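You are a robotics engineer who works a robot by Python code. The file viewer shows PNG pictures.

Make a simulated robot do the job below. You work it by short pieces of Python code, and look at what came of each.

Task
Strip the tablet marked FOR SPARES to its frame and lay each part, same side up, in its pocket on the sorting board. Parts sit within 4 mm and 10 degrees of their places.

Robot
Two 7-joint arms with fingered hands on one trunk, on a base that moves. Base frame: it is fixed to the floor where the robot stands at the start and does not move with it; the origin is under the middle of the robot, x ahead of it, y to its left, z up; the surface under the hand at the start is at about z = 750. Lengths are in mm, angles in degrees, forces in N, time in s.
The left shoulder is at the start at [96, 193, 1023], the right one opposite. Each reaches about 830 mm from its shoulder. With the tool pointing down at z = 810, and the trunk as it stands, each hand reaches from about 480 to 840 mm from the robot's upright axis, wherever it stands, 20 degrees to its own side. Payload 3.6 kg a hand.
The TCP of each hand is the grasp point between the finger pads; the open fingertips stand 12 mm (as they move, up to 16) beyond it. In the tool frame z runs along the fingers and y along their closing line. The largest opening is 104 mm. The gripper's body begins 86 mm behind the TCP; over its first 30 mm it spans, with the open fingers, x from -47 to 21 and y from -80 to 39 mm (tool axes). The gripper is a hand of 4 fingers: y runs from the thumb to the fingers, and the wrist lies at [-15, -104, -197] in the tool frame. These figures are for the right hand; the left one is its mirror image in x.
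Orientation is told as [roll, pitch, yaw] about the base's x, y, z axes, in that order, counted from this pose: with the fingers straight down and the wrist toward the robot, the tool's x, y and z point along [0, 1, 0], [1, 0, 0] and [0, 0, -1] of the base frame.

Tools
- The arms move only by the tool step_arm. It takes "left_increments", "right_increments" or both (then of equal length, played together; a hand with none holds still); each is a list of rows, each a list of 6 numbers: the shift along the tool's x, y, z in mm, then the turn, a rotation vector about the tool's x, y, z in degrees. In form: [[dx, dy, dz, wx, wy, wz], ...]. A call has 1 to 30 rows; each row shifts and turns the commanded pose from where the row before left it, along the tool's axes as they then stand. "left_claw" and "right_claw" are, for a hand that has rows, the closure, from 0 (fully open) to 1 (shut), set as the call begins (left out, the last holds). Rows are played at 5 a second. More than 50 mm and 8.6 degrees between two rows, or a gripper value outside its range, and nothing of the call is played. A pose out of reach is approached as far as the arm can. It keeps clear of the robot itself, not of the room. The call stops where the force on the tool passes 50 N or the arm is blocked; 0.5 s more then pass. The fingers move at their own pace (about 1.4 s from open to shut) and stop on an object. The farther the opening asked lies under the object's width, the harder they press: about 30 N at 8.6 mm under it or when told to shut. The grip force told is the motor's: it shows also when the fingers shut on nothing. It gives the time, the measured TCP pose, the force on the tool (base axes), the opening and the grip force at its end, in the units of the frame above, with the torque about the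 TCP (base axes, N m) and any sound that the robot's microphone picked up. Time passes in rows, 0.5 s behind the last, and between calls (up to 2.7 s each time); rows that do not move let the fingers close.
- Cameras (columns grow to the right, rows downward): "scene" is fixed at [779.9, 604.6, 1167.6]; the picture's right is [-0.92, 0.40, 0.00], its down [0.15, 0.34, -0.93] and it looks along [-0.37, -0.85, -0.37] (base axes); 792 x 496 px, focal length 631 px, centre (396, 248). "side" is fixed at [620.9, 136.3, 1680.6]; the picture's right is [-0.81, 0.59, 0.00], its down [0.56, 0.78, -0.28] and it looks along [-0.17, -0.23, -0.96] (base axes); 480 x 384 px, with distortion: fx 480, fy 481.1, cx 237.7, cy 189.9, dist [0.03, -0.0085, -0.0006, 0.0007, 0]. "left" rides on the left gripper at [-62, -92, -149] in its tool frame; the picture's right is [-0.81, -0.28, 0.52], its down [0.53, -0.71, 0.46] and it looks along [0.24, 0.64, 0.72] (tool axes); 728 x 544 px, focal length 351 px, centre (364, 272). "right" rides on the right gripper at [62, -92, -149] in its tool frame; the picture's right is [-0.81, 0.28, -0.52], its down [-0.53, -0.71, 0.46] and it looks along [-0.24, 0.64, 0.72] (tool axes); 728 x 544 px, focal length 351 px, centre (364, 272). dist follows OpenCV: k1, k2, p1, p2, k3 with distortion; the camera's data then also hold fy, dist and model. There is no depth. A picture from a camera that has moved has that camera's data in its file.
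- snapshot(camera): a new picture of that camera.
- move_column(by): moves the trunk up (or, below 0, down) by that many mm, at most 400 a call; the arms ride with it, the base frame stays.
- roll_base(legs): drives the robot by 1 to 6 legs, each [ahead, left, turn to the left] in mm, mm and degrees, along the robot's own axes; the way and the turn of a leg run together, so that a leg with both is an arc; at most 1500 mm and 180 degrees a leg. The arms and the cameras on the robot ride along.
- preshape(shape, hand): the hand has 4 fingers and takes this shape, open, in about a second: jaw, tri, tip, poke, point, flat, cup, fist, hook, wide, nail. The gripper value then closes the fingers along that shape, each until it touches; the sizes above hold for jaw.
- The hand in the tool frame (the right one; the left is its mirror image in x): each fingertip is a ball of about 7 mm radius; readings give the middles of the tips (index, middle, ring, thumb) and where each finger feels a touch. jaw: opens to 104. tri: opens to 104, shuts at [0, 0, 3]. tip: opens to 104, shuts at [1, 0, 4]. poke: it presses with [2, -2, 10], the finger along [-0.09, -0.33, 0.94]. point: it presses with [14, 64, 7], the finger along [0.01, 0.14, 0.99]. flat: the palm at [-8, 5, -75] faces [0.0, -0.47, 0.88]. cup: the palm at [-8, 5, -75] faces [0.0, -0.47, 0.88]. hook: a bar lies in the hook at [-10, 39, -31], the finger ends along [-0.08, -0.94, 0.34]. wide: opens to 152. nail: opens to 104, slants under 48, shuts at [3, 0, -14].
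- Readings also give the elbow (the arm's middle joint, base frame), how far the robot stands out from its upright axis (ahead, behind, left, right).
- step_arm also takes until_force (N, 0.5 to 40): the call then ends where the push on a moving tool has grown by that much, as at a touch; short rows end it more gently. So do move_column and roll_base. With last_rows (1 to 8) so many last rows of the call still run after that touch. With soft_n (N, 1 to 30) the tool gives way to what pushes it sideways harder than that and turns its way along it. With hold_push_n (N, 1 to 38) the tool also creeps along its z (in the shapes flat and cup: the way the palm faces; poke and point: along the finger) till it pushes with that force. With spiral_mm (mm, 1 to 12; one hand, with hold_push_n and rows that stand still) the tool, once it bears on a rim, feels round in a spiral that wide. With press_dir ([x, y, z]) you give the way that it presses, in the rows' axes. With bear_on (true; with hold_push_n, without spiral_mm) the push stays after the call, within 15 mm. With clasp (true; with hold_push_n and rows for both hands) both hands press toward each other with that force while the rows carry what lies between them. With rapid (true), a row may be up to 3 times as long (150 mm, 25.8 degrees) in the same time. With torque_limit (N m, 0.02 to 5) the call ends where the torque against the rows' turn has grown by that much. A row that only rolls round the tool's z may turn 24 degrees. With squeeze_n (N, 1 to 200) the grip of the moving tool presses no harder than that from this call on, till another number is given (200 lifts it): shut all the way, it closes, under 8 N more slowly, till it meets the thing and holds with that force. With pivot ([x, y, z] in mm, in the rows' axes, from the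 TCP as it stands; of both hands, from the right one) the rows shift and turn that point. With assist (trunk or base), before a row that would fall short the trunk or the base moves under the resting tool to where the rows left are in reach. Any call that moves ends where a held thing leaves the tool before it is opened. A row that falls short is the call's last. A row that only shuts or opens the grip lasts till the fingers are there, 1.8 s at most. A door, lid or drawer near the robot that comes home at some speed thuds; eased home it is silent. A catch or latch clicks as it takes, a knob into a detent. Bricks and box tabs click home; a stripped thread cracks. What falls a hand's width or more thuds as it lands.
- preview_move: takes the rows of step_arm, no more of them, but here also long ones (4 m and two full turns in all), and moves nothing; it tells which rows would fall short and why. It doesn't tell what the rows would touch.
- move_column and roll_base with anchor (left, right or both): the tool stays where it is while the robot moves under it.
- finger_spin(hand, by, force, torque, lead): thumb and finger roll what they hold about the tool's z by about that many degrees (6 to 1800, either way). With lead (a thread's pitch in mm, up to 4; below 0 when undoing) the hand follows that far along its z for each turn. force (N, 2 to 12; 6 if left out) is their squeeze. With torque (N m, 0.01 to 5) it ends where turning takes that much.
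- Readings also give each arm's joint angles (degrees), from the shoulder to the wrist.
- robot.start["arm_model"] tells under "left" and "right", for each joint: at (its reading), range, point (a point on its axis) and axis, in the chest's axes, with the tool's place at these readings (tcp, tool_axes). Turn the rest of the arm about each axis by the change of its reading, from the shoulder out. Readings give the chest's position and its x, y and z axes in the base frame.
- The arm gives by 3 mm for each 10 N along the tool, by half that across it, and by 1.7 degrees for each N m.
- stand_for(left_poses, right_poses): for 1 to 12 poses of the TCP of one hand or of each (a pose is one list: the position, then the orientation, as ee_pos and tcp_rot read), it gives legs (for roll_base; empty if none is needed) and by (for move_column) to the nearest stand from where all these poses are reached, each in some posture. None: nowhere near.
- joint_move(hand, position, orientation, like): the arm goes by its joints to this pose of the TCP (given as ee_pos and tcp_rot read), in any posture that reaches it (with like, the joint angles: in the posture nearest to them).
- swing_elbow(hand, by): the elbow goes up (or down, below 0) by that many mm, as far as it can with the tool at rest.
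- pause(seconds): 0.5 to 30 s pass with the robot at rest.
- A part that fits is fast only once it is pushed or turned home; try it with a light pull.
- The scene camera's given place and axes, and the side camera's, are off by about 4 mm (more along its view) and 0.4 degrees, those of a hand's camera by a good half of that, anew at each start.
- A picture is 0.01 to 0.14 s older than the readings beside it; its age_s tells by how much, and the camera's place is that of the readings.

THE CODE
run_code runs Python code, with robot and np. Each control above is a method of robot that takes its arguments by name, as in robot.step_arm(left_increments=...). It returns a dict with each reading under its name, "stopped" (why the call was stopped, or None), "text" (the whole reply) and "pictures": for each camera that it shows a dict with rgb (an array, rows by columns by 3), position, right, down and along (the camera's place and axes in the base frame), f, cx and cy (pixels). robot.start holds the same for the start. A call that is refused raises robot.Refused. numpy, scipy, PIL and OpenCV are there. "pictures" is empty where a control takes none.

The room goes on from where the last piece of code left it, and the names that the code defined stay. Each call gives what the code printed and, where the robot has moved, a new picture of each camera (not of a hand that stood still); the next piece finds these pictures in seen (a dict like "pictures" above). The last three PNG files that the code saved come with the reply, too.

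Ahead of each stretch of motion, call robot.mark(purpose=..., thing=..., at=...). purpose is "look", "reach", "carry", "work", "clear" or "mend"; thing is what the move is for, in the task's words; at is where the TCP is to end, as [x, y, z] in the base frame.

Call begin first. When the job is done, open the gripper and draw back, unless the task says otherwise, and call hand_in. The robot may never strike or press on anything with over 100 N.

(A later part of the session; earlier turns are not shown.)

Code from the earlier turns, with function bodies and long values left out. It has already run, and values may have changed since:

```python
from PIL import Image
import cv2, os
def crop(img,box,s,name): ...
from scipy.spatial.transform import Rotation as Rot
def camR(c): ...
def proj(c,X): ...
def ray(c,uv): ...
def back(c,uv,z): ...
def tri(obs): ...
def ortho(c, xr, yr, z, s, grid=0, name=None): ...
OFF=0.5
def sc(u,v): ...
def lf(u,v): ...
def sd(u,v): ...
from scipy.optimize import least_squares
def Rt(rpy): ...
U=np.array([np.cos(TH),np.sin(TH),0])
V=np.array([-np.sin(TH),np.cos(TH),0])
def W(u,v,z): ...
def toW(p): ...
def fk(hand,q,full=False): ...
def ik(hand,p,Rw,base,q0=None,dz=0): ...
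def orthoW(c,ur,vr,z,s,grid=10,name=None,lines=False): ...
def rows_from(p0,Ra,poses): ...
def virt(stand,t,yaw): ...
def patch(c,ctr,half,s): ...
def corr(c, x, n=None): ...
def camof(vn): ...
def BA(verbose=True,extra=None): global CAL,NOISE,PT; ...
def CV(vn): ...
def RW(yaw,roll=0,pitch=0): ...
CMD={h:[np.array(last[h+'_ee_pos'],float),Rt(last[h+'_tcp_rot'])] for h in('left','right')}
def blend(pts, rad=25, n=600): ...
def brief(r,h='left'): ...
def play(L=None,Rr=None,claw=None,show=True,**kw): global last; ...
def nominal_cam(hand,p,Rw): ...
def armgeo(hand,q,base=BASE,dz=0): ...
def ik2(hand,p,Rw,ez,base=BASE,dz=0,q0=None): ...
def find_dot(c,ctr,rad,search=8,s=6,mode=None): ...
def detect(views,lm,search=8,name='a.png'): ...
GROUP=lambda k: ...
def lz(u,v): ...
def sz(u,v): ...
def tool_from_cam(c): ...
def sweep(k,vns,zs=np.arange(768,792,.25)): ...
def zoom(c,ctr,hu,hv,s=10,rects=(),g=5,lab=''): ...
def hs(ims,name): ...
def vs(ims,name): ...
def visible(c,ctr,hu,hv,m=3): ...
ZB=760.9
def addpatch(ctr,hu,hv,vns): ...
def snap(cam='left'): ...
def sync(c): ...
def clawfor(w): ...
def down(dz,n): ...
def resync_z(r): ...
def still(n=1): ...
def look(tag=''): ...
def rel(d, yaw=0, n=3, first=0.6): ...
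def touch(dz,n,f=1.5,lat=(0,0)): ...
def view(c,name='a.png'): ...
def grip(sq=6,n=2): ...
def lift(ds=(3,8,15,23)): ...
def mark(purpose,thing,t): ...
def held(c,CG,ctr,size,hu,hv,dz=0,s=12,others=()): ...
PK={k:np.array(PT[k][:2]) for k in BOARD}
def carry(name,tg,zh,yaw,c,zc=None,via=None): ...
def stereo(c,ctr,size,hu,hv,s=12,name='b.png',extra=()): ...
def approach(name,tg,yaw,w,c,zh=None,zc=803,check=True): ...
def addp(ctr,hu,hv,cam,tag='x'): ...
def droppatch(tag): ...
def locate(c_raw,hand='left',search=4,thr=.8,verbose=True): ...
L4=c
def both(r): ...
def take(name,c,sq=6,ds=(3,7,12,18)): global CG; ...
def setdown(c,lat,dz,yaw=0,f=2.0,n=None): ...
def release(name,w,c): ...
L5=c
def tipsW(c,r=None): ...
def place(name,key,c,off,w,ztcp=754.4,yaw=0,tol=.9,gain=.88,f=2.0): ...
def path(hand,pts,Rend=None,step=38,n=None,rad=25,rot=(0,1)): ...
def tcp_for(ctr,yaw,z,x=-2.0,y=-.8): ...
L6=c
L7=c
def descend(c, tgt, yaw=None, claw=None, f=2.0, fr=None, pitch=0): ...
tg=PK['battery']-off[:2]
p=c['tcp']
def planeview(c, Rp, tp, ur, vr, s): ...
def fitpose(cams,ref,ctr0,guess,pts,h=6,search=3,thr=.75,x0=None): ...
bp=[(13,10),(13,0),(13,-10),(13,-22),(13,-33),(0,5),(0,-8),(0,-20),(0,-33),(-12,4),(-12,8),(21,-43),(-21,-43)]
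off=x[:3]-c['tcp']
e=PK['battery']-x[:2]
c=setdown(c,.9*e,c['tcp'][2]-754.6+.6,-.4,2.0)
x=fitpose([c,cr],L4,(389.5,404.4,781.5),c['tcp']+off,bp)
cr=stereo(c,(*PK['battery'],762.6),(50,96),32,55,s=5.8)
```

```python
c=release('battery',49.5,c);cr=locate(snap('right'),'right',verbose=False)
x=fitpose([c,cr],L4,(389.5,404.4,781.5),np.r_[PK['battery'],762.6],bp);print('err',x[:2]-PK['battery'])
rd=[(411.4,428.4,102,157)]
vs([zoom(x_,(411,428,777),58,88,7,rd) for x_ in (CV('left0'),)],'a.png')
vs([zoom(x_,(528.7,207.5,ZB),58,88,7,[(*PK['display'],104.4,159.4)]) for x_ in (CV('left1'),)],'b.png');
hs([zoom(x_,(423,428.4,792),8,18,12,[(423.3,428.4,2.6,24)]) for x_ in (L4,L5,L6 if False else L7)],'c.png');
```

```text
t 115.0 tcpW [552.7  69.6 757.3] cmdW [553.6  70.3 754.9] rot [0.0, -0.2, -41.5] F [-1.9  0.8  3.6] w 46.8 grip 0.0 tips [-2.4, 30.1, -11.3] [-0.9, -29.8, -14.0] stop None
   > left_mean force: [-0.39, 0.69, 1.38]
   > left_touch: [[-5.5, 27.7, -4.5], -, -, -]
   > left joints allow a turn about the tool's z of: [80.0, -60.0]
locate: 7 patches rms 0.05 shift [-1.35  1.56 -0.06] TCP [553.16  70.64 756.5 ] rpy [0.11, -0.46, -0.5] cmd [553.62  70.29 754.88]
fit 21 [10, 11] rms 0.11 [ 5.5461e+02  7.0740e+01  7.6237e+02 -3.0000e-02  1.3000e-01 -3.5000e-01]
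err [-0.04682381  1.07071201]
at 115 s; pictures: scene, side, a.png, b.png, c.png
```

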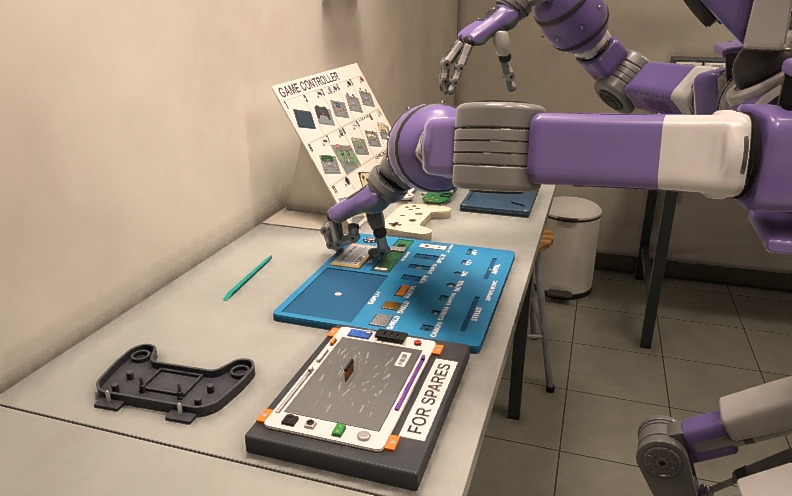

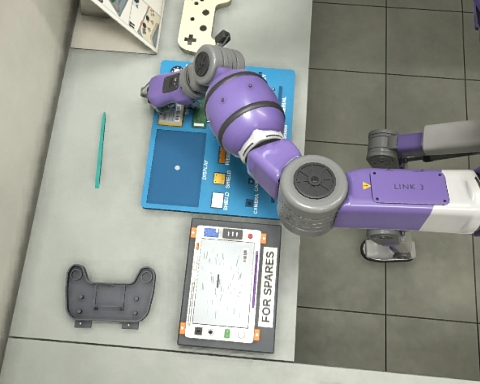

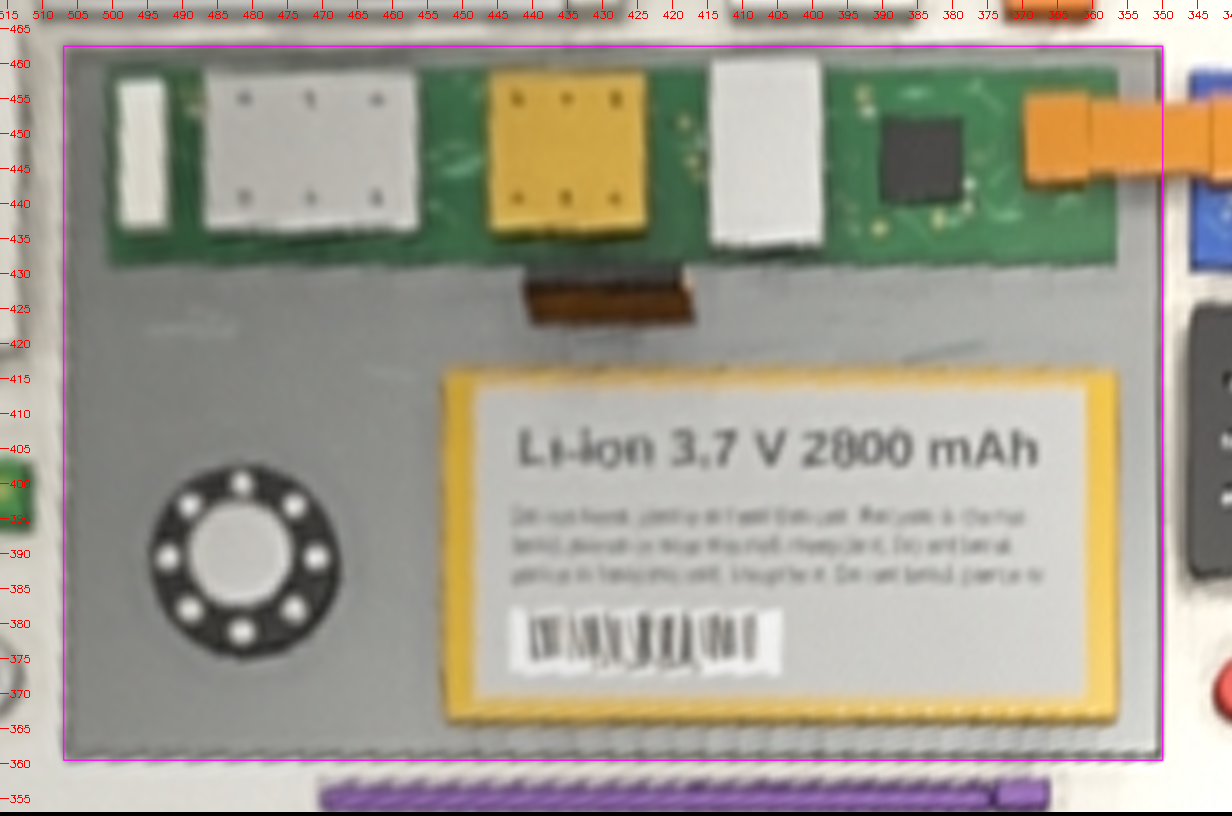

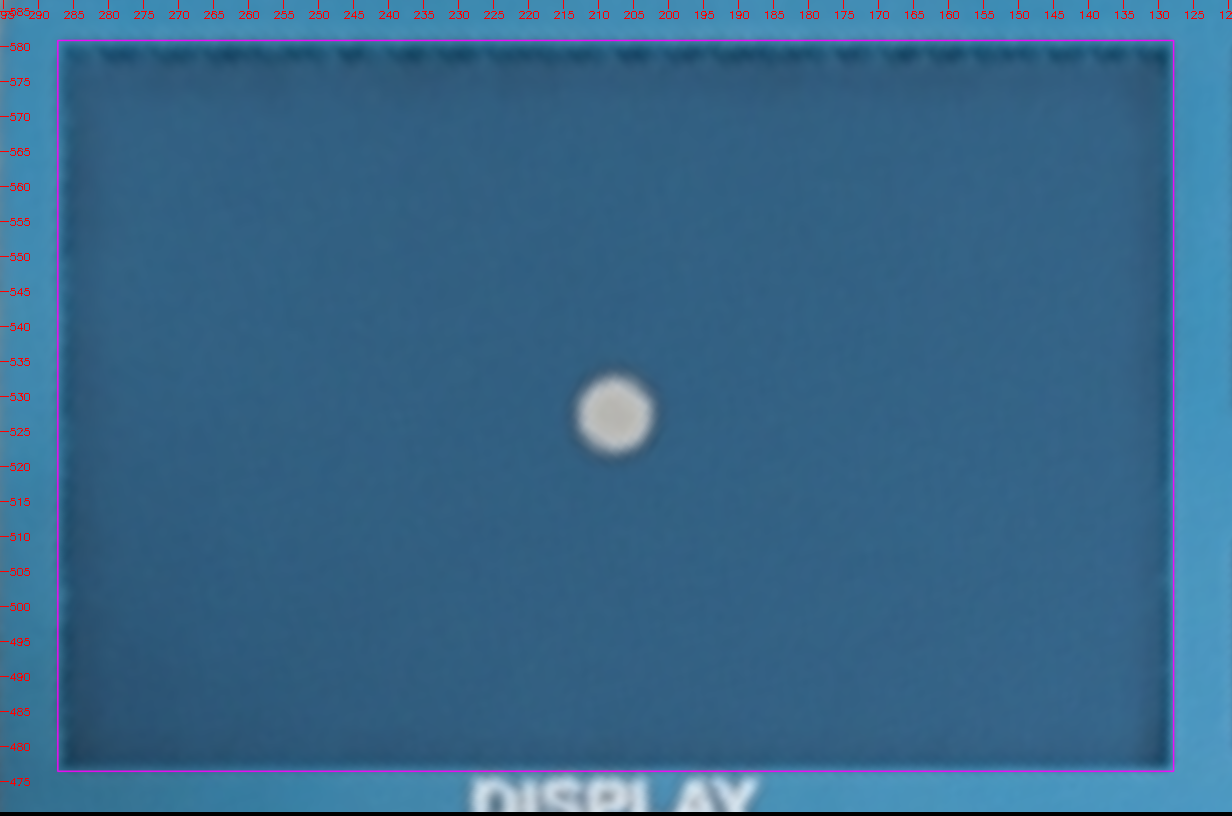

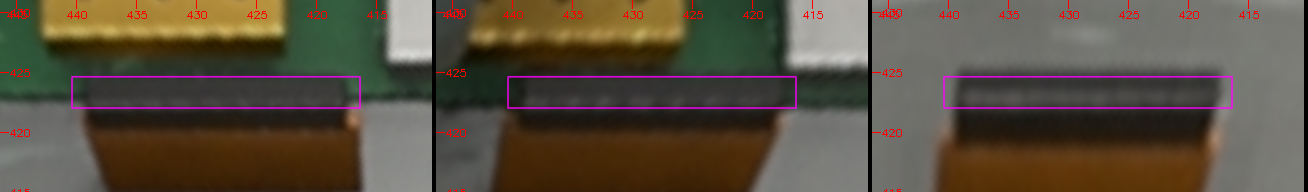

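```python
def approach(name,tg,yaw,w,c,zh=None,zc=803,pre=False):
    sync(c);zh=zh or tg[2]+12;mark('reach',name,tg)
    if pre: lift((3,8,13))
    p=toW(CMD['left'][0])
    d=np.array(tg[:2])-p[:2];dist=np.linalg.norm(d);d/=dist
    up=[W(p[0],p[1],p[2]+(8 if pre else 22))]
    Lp=path('left',up+[W(*(p[:2]+d*min(70,dist*.4)),zc),W(tg[0]-8*d[0],tg[1]-8*d[1],zc+2),W(*tg[:2],zh+6),W(*tg[:2],zh)],RW(yaw),rad=25,rot=(.08,.92))
    t=robot.preview_move(left_increments=rows_from(*CMD['left'],Lp))['text'].split('\n')[0]
    if 'every row' not in t: print(t);raise RuntimeError('reach')
    r=play(Lp,claw=clawfor(w));print(r['left_joint angles'],toW(r['left_elbow']).round())
    return look('hover '+name)
tg=(424.6,431.1,772.2)
c=approach('display',tg,0,12,c,zh=789,zc=803,pre=True);L9=c
r=descend(c,tg,0,fr=[.1,.35,.62,.8,.92,.97,1]);c=look('at display');view(c);print(tipsW(c))
```

```text
t 116.1 tcpW [553.1  70.3 769.6] cmdW [553.2  70.6 769.5] rot [0.2, -0.1, -41.4] F [ 0.  -0.4  0.8] w 49.9 grip 0.1 tips [-0.9, 32.0, -13.0] [-0.5, -32.1, -13.0] stop None
   > left joints allow a turn about the tool's z of: [80.0, -60.0]
t 119.4 tcpW [425.5 432.1 789.1] cmdW [424.6 431.1 789. ] rot [-0.2, 0.2, -41.0] F [ 0.1  0.2 -0.1] w 12.7 grip 0.1 tips [-3.1, 12.7, -14.3] [-1.7, -14.1, -15.2] stop None
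   > left joints allow a turn about the tool's z of: [190.0, -140.0]
[133.6, 77.5, -105.7, 113.5, 61.8, -53.3, 47.0] [  72.  591. 1032.]
locate: 7 patches rms 0.14 shift [-0.46  1.42  0.5 ] TCP [424.96 430.96 788.83] rpy [-0.22, 0.22, -0.02] cmd [424.6 431.1 789. ]
t 121.1 tcpW [425.1 430.5 773.2] cmdW [424.3 431.2 772.3] rot [-0.2, 0.2, -41.0] F [ 0.6 -0.1  0.6] w 12.7 grip 0.0 tips [-3.1, 12.7, -14.3] [-1.7, -14.1, -15.2] stop None
   > left joints allow a turn about the tool's z of: [190.0, -140.0]
locate: 6 patches rms 0.13 shift [0.13 1.24 0.32] TCP [424.37 430.35 772.49] rpy [-0.2, 0.32, -0.01] cmd [424.35 431.2  772.27]
[array([437.1, 427.3, 786.7]), array([410.4, 428.7, 787.8])]
at 121 s; pictures: scene, left, side, a.png
```

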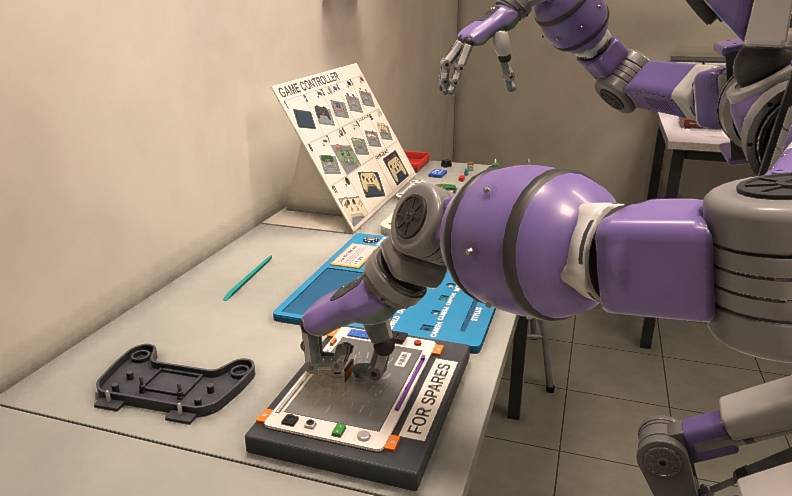

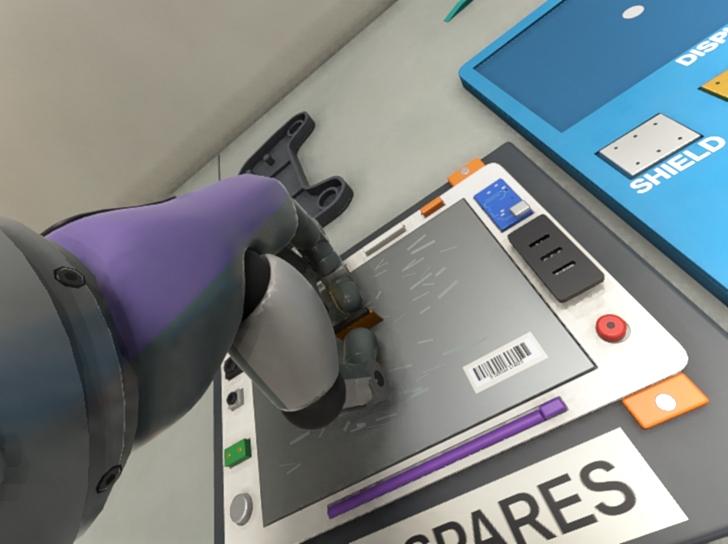

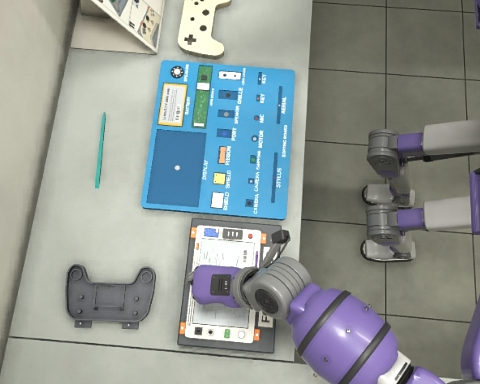

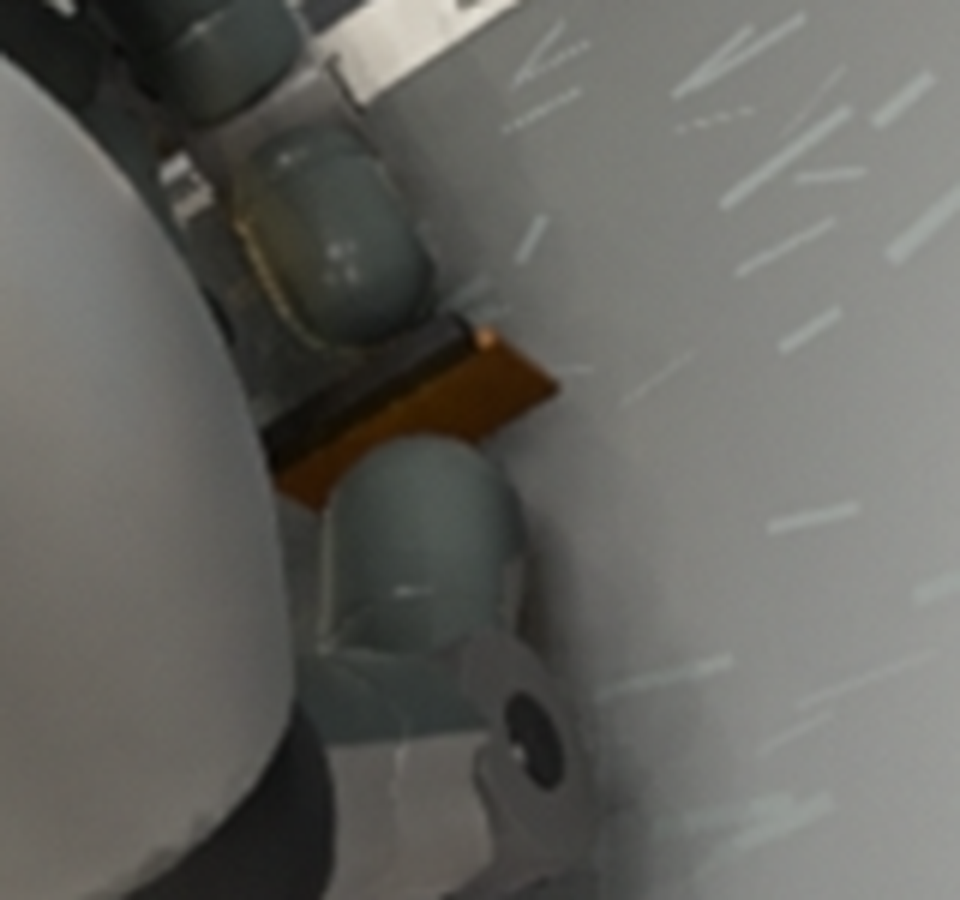

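```python
L10=c
mark('work','display',c['tcp'])
r=grip(18,3);CG=look('grip display');view(CG);print(tipsW(CG))
Image.fromarray(zoom(L10,(411,428,777),58,88,7,[(411.4,428.4,101,156)])).save('b.png')
```

```text
t 122.8 tcpW [425.4 430.6 773.6] cmdW [424.3 431.2 772.3] rot [0.2, 0.2, -41.0] F [ 0.1 -0.2  0.5] w 0.0 grip 18.4 tips [-4.8, 4.0, -13.6] [-3.0, -9.2, -15.9] stop None
   > left_mean force: [0.24, 0.16, 0.09]
   > left_touch: [[-1.2, -1.1, -10.7], -, -, [-1.9, -3.9, -15.5]]
   > left joints allow a turn about the tool's z of: [190.0, -140.0]
locate: 4 patches rms 0.13 shift [-0.79  1.39 -0.07] TCP [424.79 430.6  772.93] rpy [0.29, 0.19, -0.07] cmd [424.35 431.2  772.27]
[array([428.8, 425.7, 786.5]), array([415.6, 427.5, 788.8])]
at 123 s; pictures: scene, left, side, a.png, b.png
```

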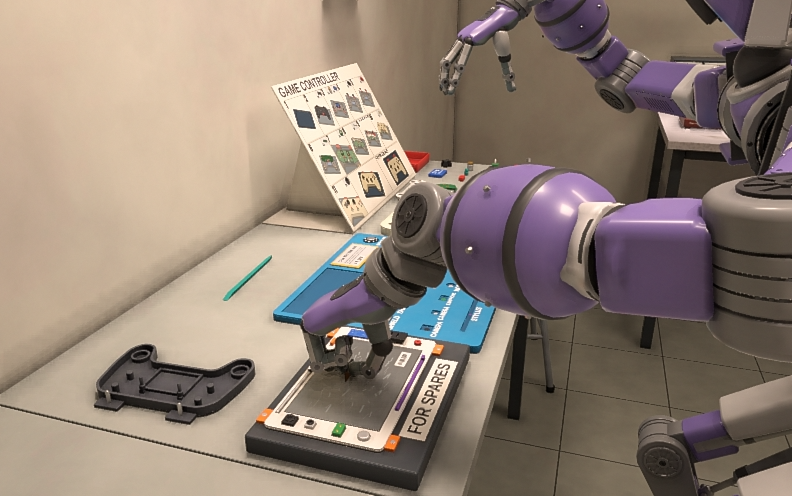

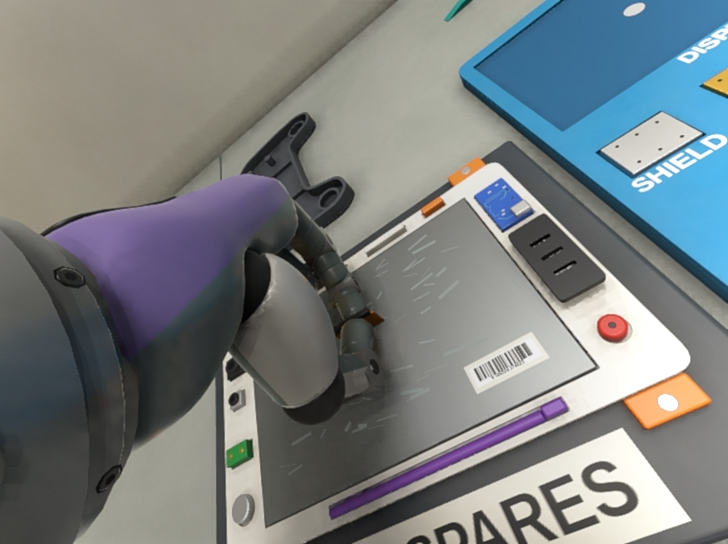

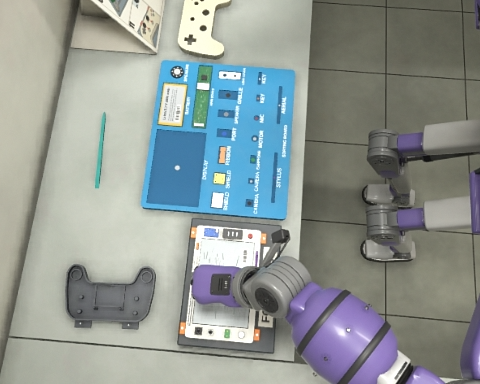

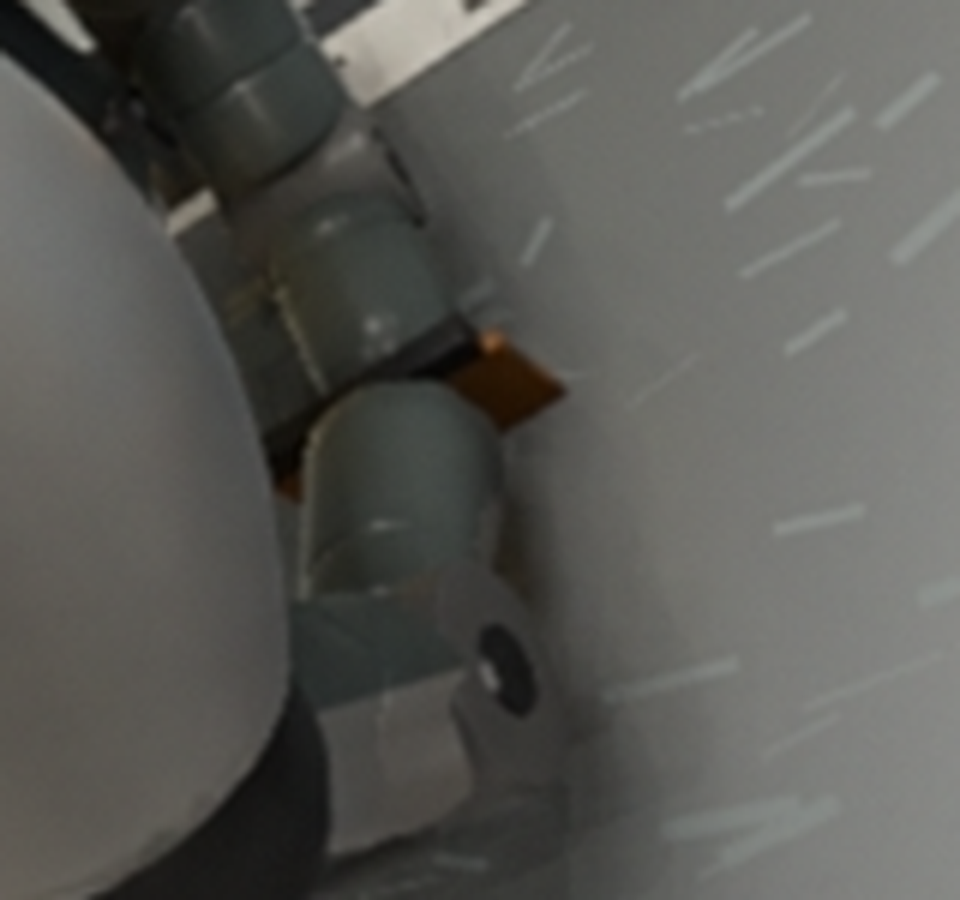

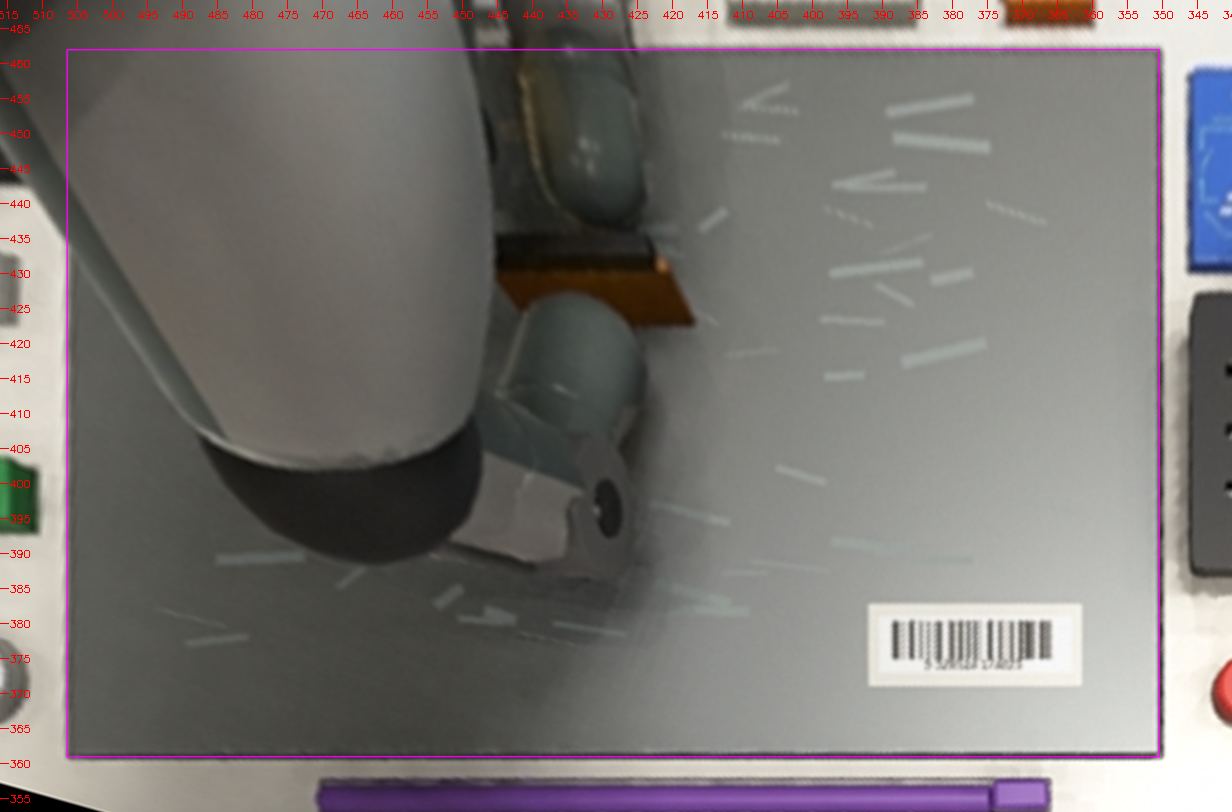

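```python
mark('carry','display',CG['tcp']+[0,0,10])
r=lift((1.2,2.6,4.2,6,8,10));c=look('lift display');view(c)
D0=(411.4,428.4,777)
dp=[(a-411.4,b-428.4) for a,b in [(377,388),(377,367),(377,377),(452,386),(452,378),(443,392),(454,406),(430,388),(419,381),(401,402),(382,415),(381,447),(389,480),(378,484),(415,395),(438,371)]]
x=fitpose([c],L10,D0,np.array(D0)+c['tcp']-CG['tcp'],dp,search=5,thr=.7)
o=np.array(D0)+c['tcp']-CG['tcp'];print(o)
Image.fromarray(zoom(c,o,58,88,6,[(o[0],o[1],101,156)])).save('b.png')
```

```text
t 124.4 tcpW [424.7 431.5 781.7] cmdW [424.3 431.2 782.3] rot [0.2, 0.4, -41.1] F [-1.3  0.9 -1.5] w 0.0 grip 18.1 tips [-5.0, 4.2, -12.9] [-2.5, -7.9, -16.2] stop None
   > left_touch: [[-2.2, -1.4, -11.2], -, -, [0.0, -3.2, -11.4]]
   > left joints allow a turn about the tool's z of: [190.0, -140.0]
   > heard: pop
locate: 6 patches rms 0.14 shift [-1.36  0.7  -0.36] TCP [424.13 430.98 782.12] rpy [0.24, 0.3, 0.02] cmd [424.35 431.2  782.27]
fit 15 [15] rms 1.34 [410.73 429.14 786.68  -2.19   5.94  -1.6 ]
[410.73733532 428.78168555 786.19351294]
at 124 s; pictures: scene, left, side, a.png, b.png
```

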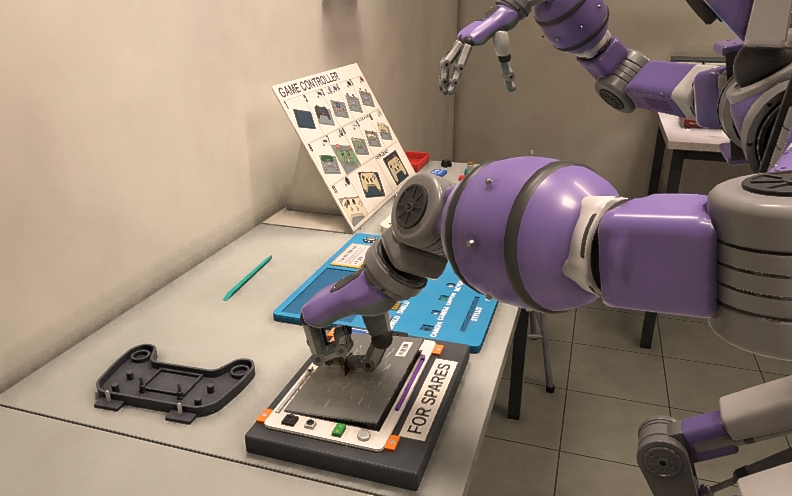

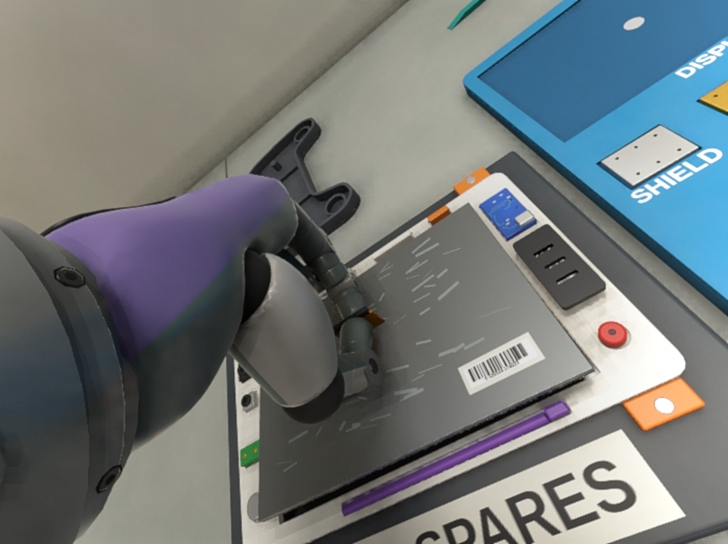

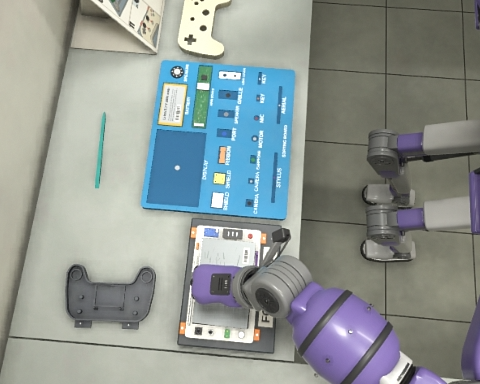

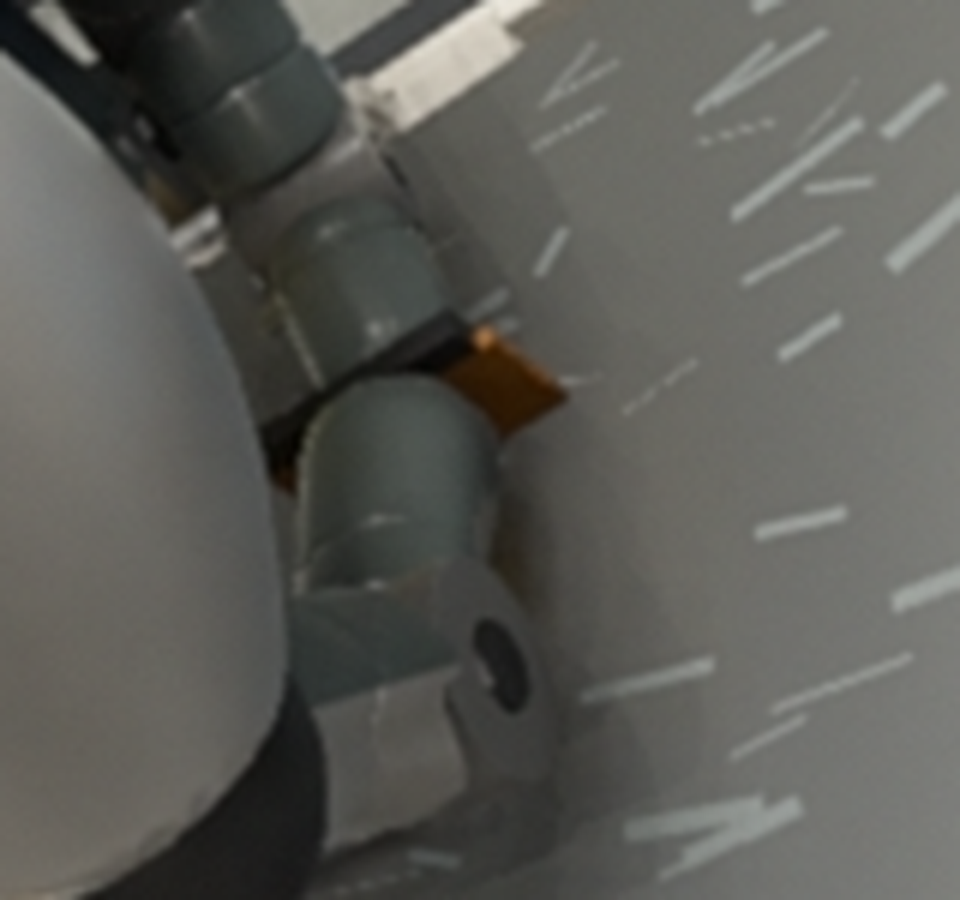

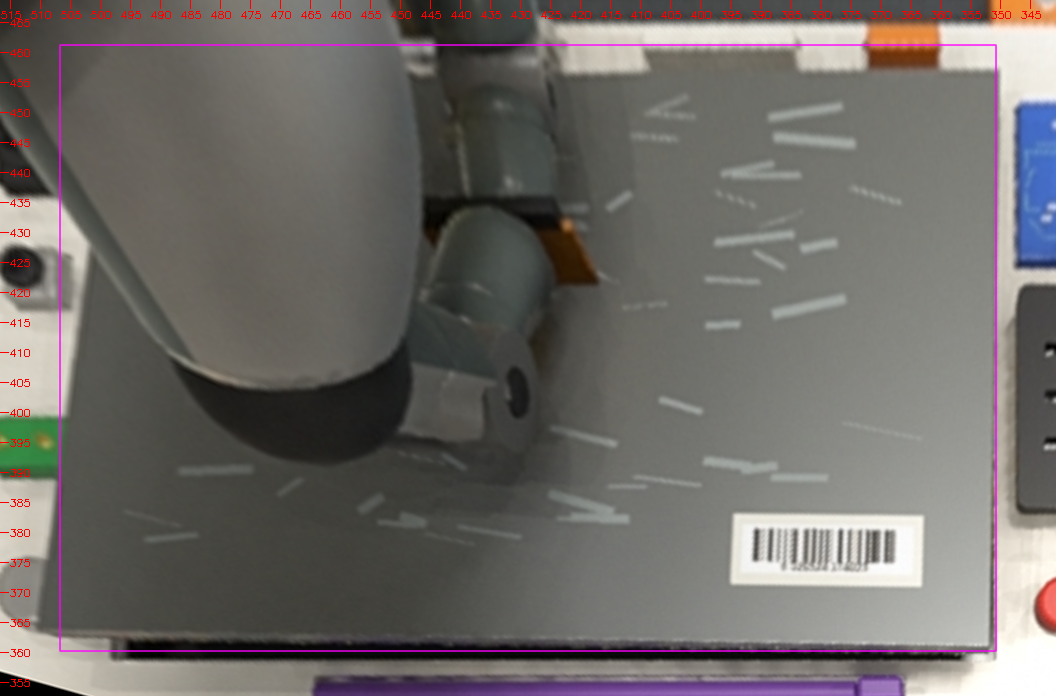

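```python
B=np.array([U,V,[0,0,1]])
def fit_pts(obs,x0,sig=(5,5,2,10,10,10)):
    def f(y):
        Rq=Rot.from_rotvec(np.radians(y[3:])).as_matrix()
        return np.r_[np.concatenate([(proj(cc,(Rq@np.array([*p,0.][:3])+y[:3])@B)-uv)/.3 for cc,p,uv in obs]),(y-x0)/sig]
    r=least_squares(f,x0,loss='soft_l1');print('rms',(np.sqrt((r.fun[:-6]**2).mean())*.3).round(2),r.x.round(2));return r.x
px=lambda a,b:proj(c,W(o[0]+58-b/6,o[1]+88-a/6,o[2]))
obs=[(c,(-50.5,78),px(38,633)),(c,(-50.5,-78),px(990,644)),(c,(50.5,-78),px(998,71))]+[(c,(u-411.4,v-428.4),px(*q)) for u,v,q in [(382.7,392,(734,513)),(382.7,361.4,(923,517)),(371,361.4,(922,586)),(371,392,(731,583))]]
x=fit_pts(obs,np.r_[o,0,0,0])
def dview(cams,x,name='b.png',s=4):
    Rp=Rot.from_rotvec(np.radians(x[3:])).as_matrix();ims=[]
    for cc in cams:
        im=planeview(cc,Rp,x[:3],(-56,56),(-83,83),s);cv2.rectangle(im,(int(5*s),int(5.5*s)),(int(161*s),int(106.5*s)),(255,0,255),1);ims.append(im)
    hs(ims,name)
dview([c,corr(snap('scene'),CAL['scene'])],x)
```

```text
rms 0.58 [411.23 429.35 785.55  -1.86   5.89  -1.41]
at 124 s; pictures: b.png
```

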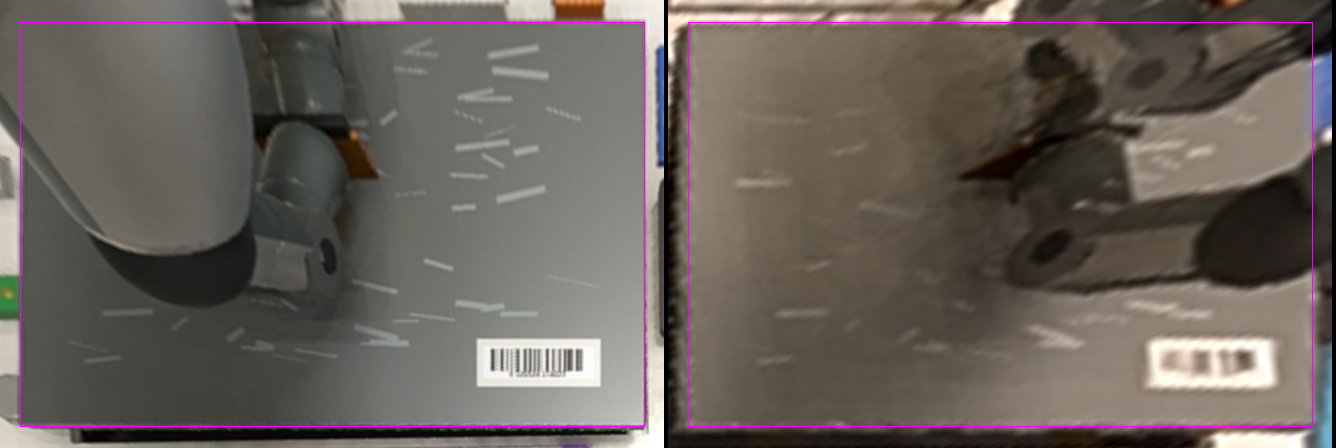

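```python
def pose_for(c,x,ctr,rot=(0,0,0)):
    # TCP pose that puts the held part (pose x now) at ctr with rotation rot (W axes)
    dR=(Rot.from_rotvec(np.radians(rot))*Rot.from_rotvec(np.radians(x[3:])).inv()).as_matrix()
    t=np.array(ctr)+dR@(c['tcp']-x[:3]);return t,B.T@dR@B@c['R']
t,Rg=pose_for(c,x,(*PK['display'],770));print(t)
sync(c);p=c['tcp'];mark('carry','display',t-[0,0,8])
Lp=path('left',[W(p[0],p[1],822),W(t[0]-10,t[1]+20,806),W(t[0],t[1],t[2]+14),W(*t)],Rg,rad=30,step=28,rot=(.1,.8));print(len(Lp))
print(robot.preview_move(left_increments=rows_from(*CMD['left'],Lp))['text'].split('\n')[0])
r=play(Lp);c=look('hover display');cr=locate(snap('right'),'right',verbose=False)
x=np.r_[np.array([*PK['display'],770])+c['tcp']-t,0,0,0];print(x)
dview([c,cr],x)
```

```text
[541.85110818 209.57510579 767.9707933 ]
15
every row is in reach
t 127.6 tcpW [543.2 210.7 767.6] cmdW [541.9 209.6 768. ] rot [1.8, -5.8, -39.8] F [-0.3 -0.1 -1.1] w 0.0 grip 17.8 tips [-5.0, 4.2, -12.9] [-2.5, -7.9, -16.2] stop None
   > left_touch: [[-1.0, -1.5, -11.3], -, -, [-1.2, -3.6, -11.4]]
   > left joints allow a turn about the tool's z of: [40.0, -100.0]
locate: 3 patches rms 0.07 shift [-0.78  0.51 -1.33] TCP [543.07 209.71 768.14] rpy [1.8, -5.87, 1.14] cmd [541.85 209.58 767.97]
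[529.94208188 207.67552909 770.17063836   0.           0.
   0.        ]
at 128 s; pictures: scene, left, side, b.png
```

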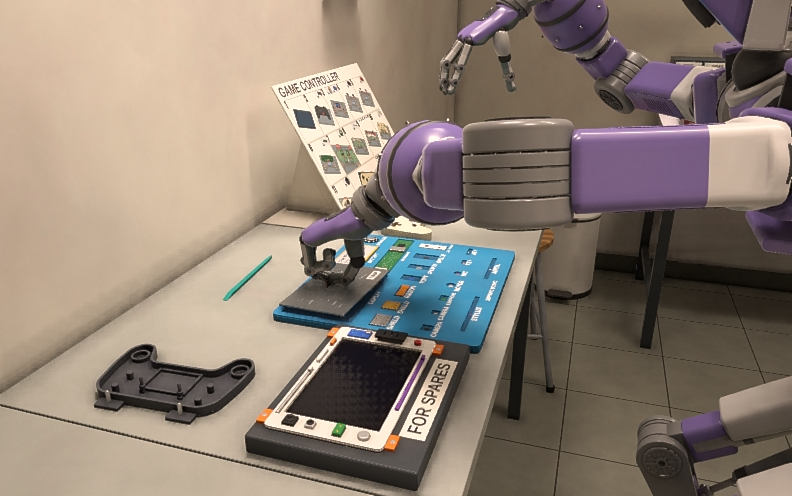

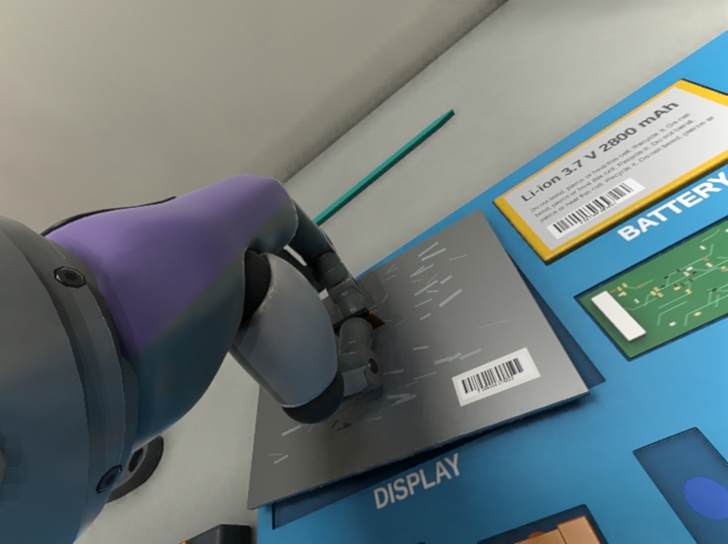

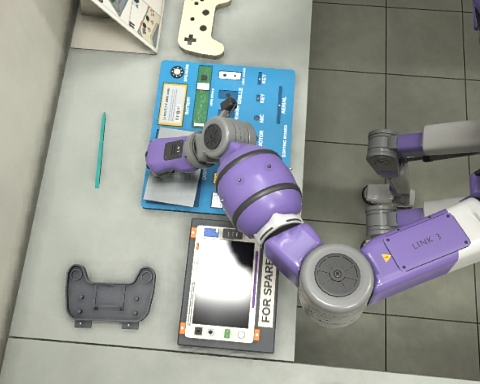

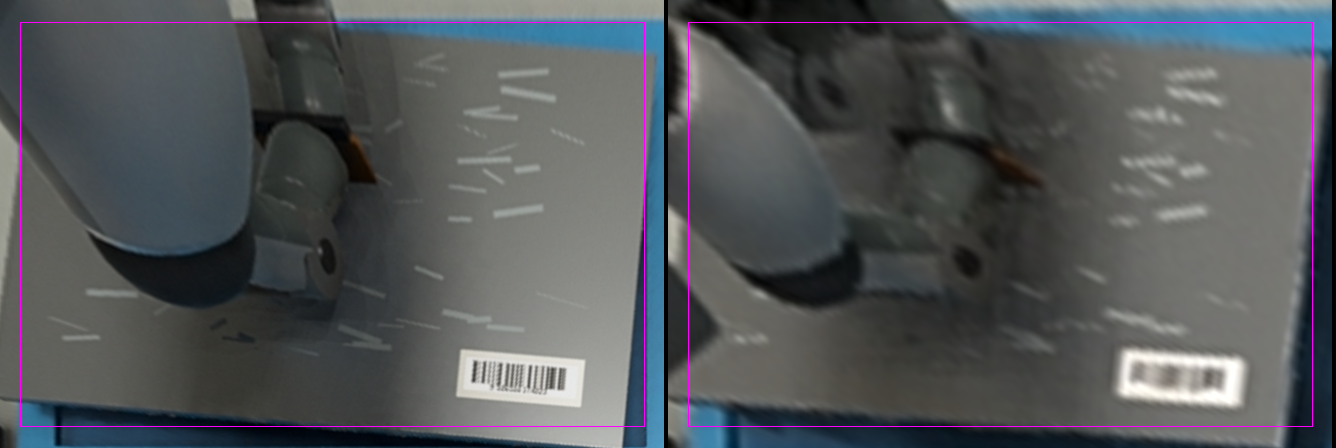

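```python
pv=lambda cc,a,b:proj(cc,W(x[0]+56-b/4,x[1]+83-a/4,x[2]))
lab=[(382.7-411.4,392-428.4),(382.7-411.4,361.4-428.4),(371-411.4,361.4-428.4),(371-411.4,392-428.4)]
obs=[(c,(-50.5,78),np.array([248.3,510.])),(c,(-50.5,-78),pv(c,622,446)),(c,(50.5,-78),pv(c,655,57)),(cr,(50.5,-78),pv(cr,657,57))]
obs+=[(c,l,pv(c,*q)) for l,q in zip(lab,[(461,349),(586,359),(581,407),(456,396)])]+[(cr,l,pv(cr,*q)) for l,q in zip(lab,[(453,349),(578,359),(575,409),(449,398)])]
x=fit_pts(obs,x)
def fitplane(cams,ref,ctr0,x,ur,vr,masks=None,s=2.5):
    # dense alignment of fine texture
    hp=lambda i,g:cv2.GaussianBlur(i,(0,0),g)-cv2.GaussianBlur(i,(0,0),8)
    T=planeview(ref,np.eye(3),np.array(ctr0),ur,vr,s).astype(np.float32).mean(2)
    out=[]
    for g in (3,1.6):
        Tn=hp(np.log(T+8),g)
        def f(y):
            Rp=Rot.from_rotvec(np.radians(y[3:])).as_matrix();res=[]
            for cc,m in zip(cams,masks):
                I=hp(np.log(planeview(cc,Rp,y[:3],ur,vr,s).astype(np.float32).mean(2)+8),g);a,b=I[m],Tn[m]
                res.append(a/np.linalg.norm(a)-b/np.linalg.norm(b))
            return np.concatenate(res)
        r=least_squares(lambda d:f(x+d-1),np.ones(6),diff_step=.1,max_nfev=15);x=x+r.x-1
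    print('dense',round(r.cost,3),x.round(2));return x
s_=2.5;ur,vr=(-49,49),(-76,76);uu=ur[1]-(np.arange(int(98*s_))+.5)/s_;vv=vr[1]-(np.arange(int(152*s_))+.5)/s_
UU,VV=np.meshgrid(uu,vv,indexing='ij');mR=(VV<-22)&(abs(UU)<45)&(VV>-72);mL=mR|((UU<-26)&(UU>-42)&(VV<68)&(VV>-72))
x=fitplane([c,cr],L10,D0,x,ur,vr,[mL,mR])
dview([c,corr(snap('scene'),CAL['scene'])],x)
```

```text
rms 0.81 [ 5.2947e+02  2.0875e+02  7.7026e+02 -5.6000e-01  2.6300e+00 -4.9600e+00]
dense 0.355 [ 5.2884e+02  2.0857e+02  7.7187e+02 -8.0000e-02  1.9900e+00 -5.0200e+00]
at 128 s; pictures: b.png
```

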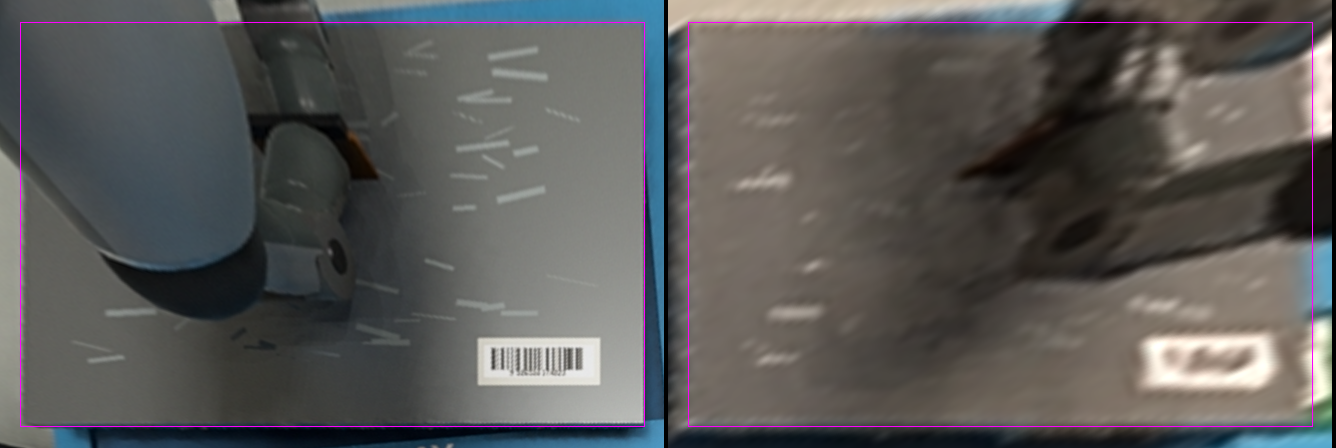

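```python
def moveto(c,t,Rg,n,first=.7,f=None):
    p,Rw=CMD['left'];d=t-c['tcp'];dR=Rot.from_matrix(Rg@c['R'].T).as_rotvec()
    L=[]
    for i in range(1,n+1):
        a=min(1,i/n/first);L.append((p+W(d[0]*a,d[1]*a,d[2]*i/n),Rot.from_rotvec(dR*a).as_matrix()@Rw))
    return play(L,until_force=f) if f else play(L)
def carried(c0,x,c1):
    dR=B@c1['R']@c0['R'].T@B.T
    return np.r_[c1['tcp']+dR@(x[:3]-c0['tcp']),np.degrees((Rot.from_matrix(dR)*Rot.from_rotvec(np.radians(x[3:]))).as_rotvec())]
addp((523,78,ZB),5,12,c,'board');addp((472,208,ZB),5,20,c,'board')
t,Rg=pose_for(c,x,(*PK['display'],767.2));c0=c
r=moveto(c,t,Rg,5);c=look('low display');cr=locate(snap('right'),'right',verbose=False)
x=carried(c0,x,c);print(x.round(2));x=fitplane([c,cr],L10,D0,x,ur,vr,[mL,mR]);print('err',x[:2]-PK['display'])
dview([c,corr(snap('scene'),CAL['scene'])],x)
```

```text
t 129.0 tcpW [542.2 211.5 763.3] cmdW [541.7 209.8 763.8] rot [2.2, -7.8, -34.7] F [ 0.1 -0.2 -0.6] w 0.0 grip 18.1 tips [-5.0, 4.2, -12.9] [-2.5, -7.9, -16.2] stop None
   > left_touch: [[-0.8, -0.5, -11.8], -, -, [-0.9, -2.5, -11.7]]
   > left joints allow a turn about the tool's z of: [50.0, -100.0]
locate: 5 patches rms 0.04 shift [-0.86  0.38  0.17] TCP [542.31 209.71 763.32] rpy [2.18, -7.78, 6.28] cmd [541.7  209.79 763.8 ]
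[5.2812e+02 2.0725e+02 7.6656e+02 4.1000e-01 1.2000e-01 1.7000e-01]
dense 0.32 [5.2800e+02 2.0729e+02 7.6669e+02 5.1000e-01 1.6000e-01 2.7000e-01]
err [-0.71948836 -0.24908962]
at 129 s; pictures: scene, left, side, b.png
```

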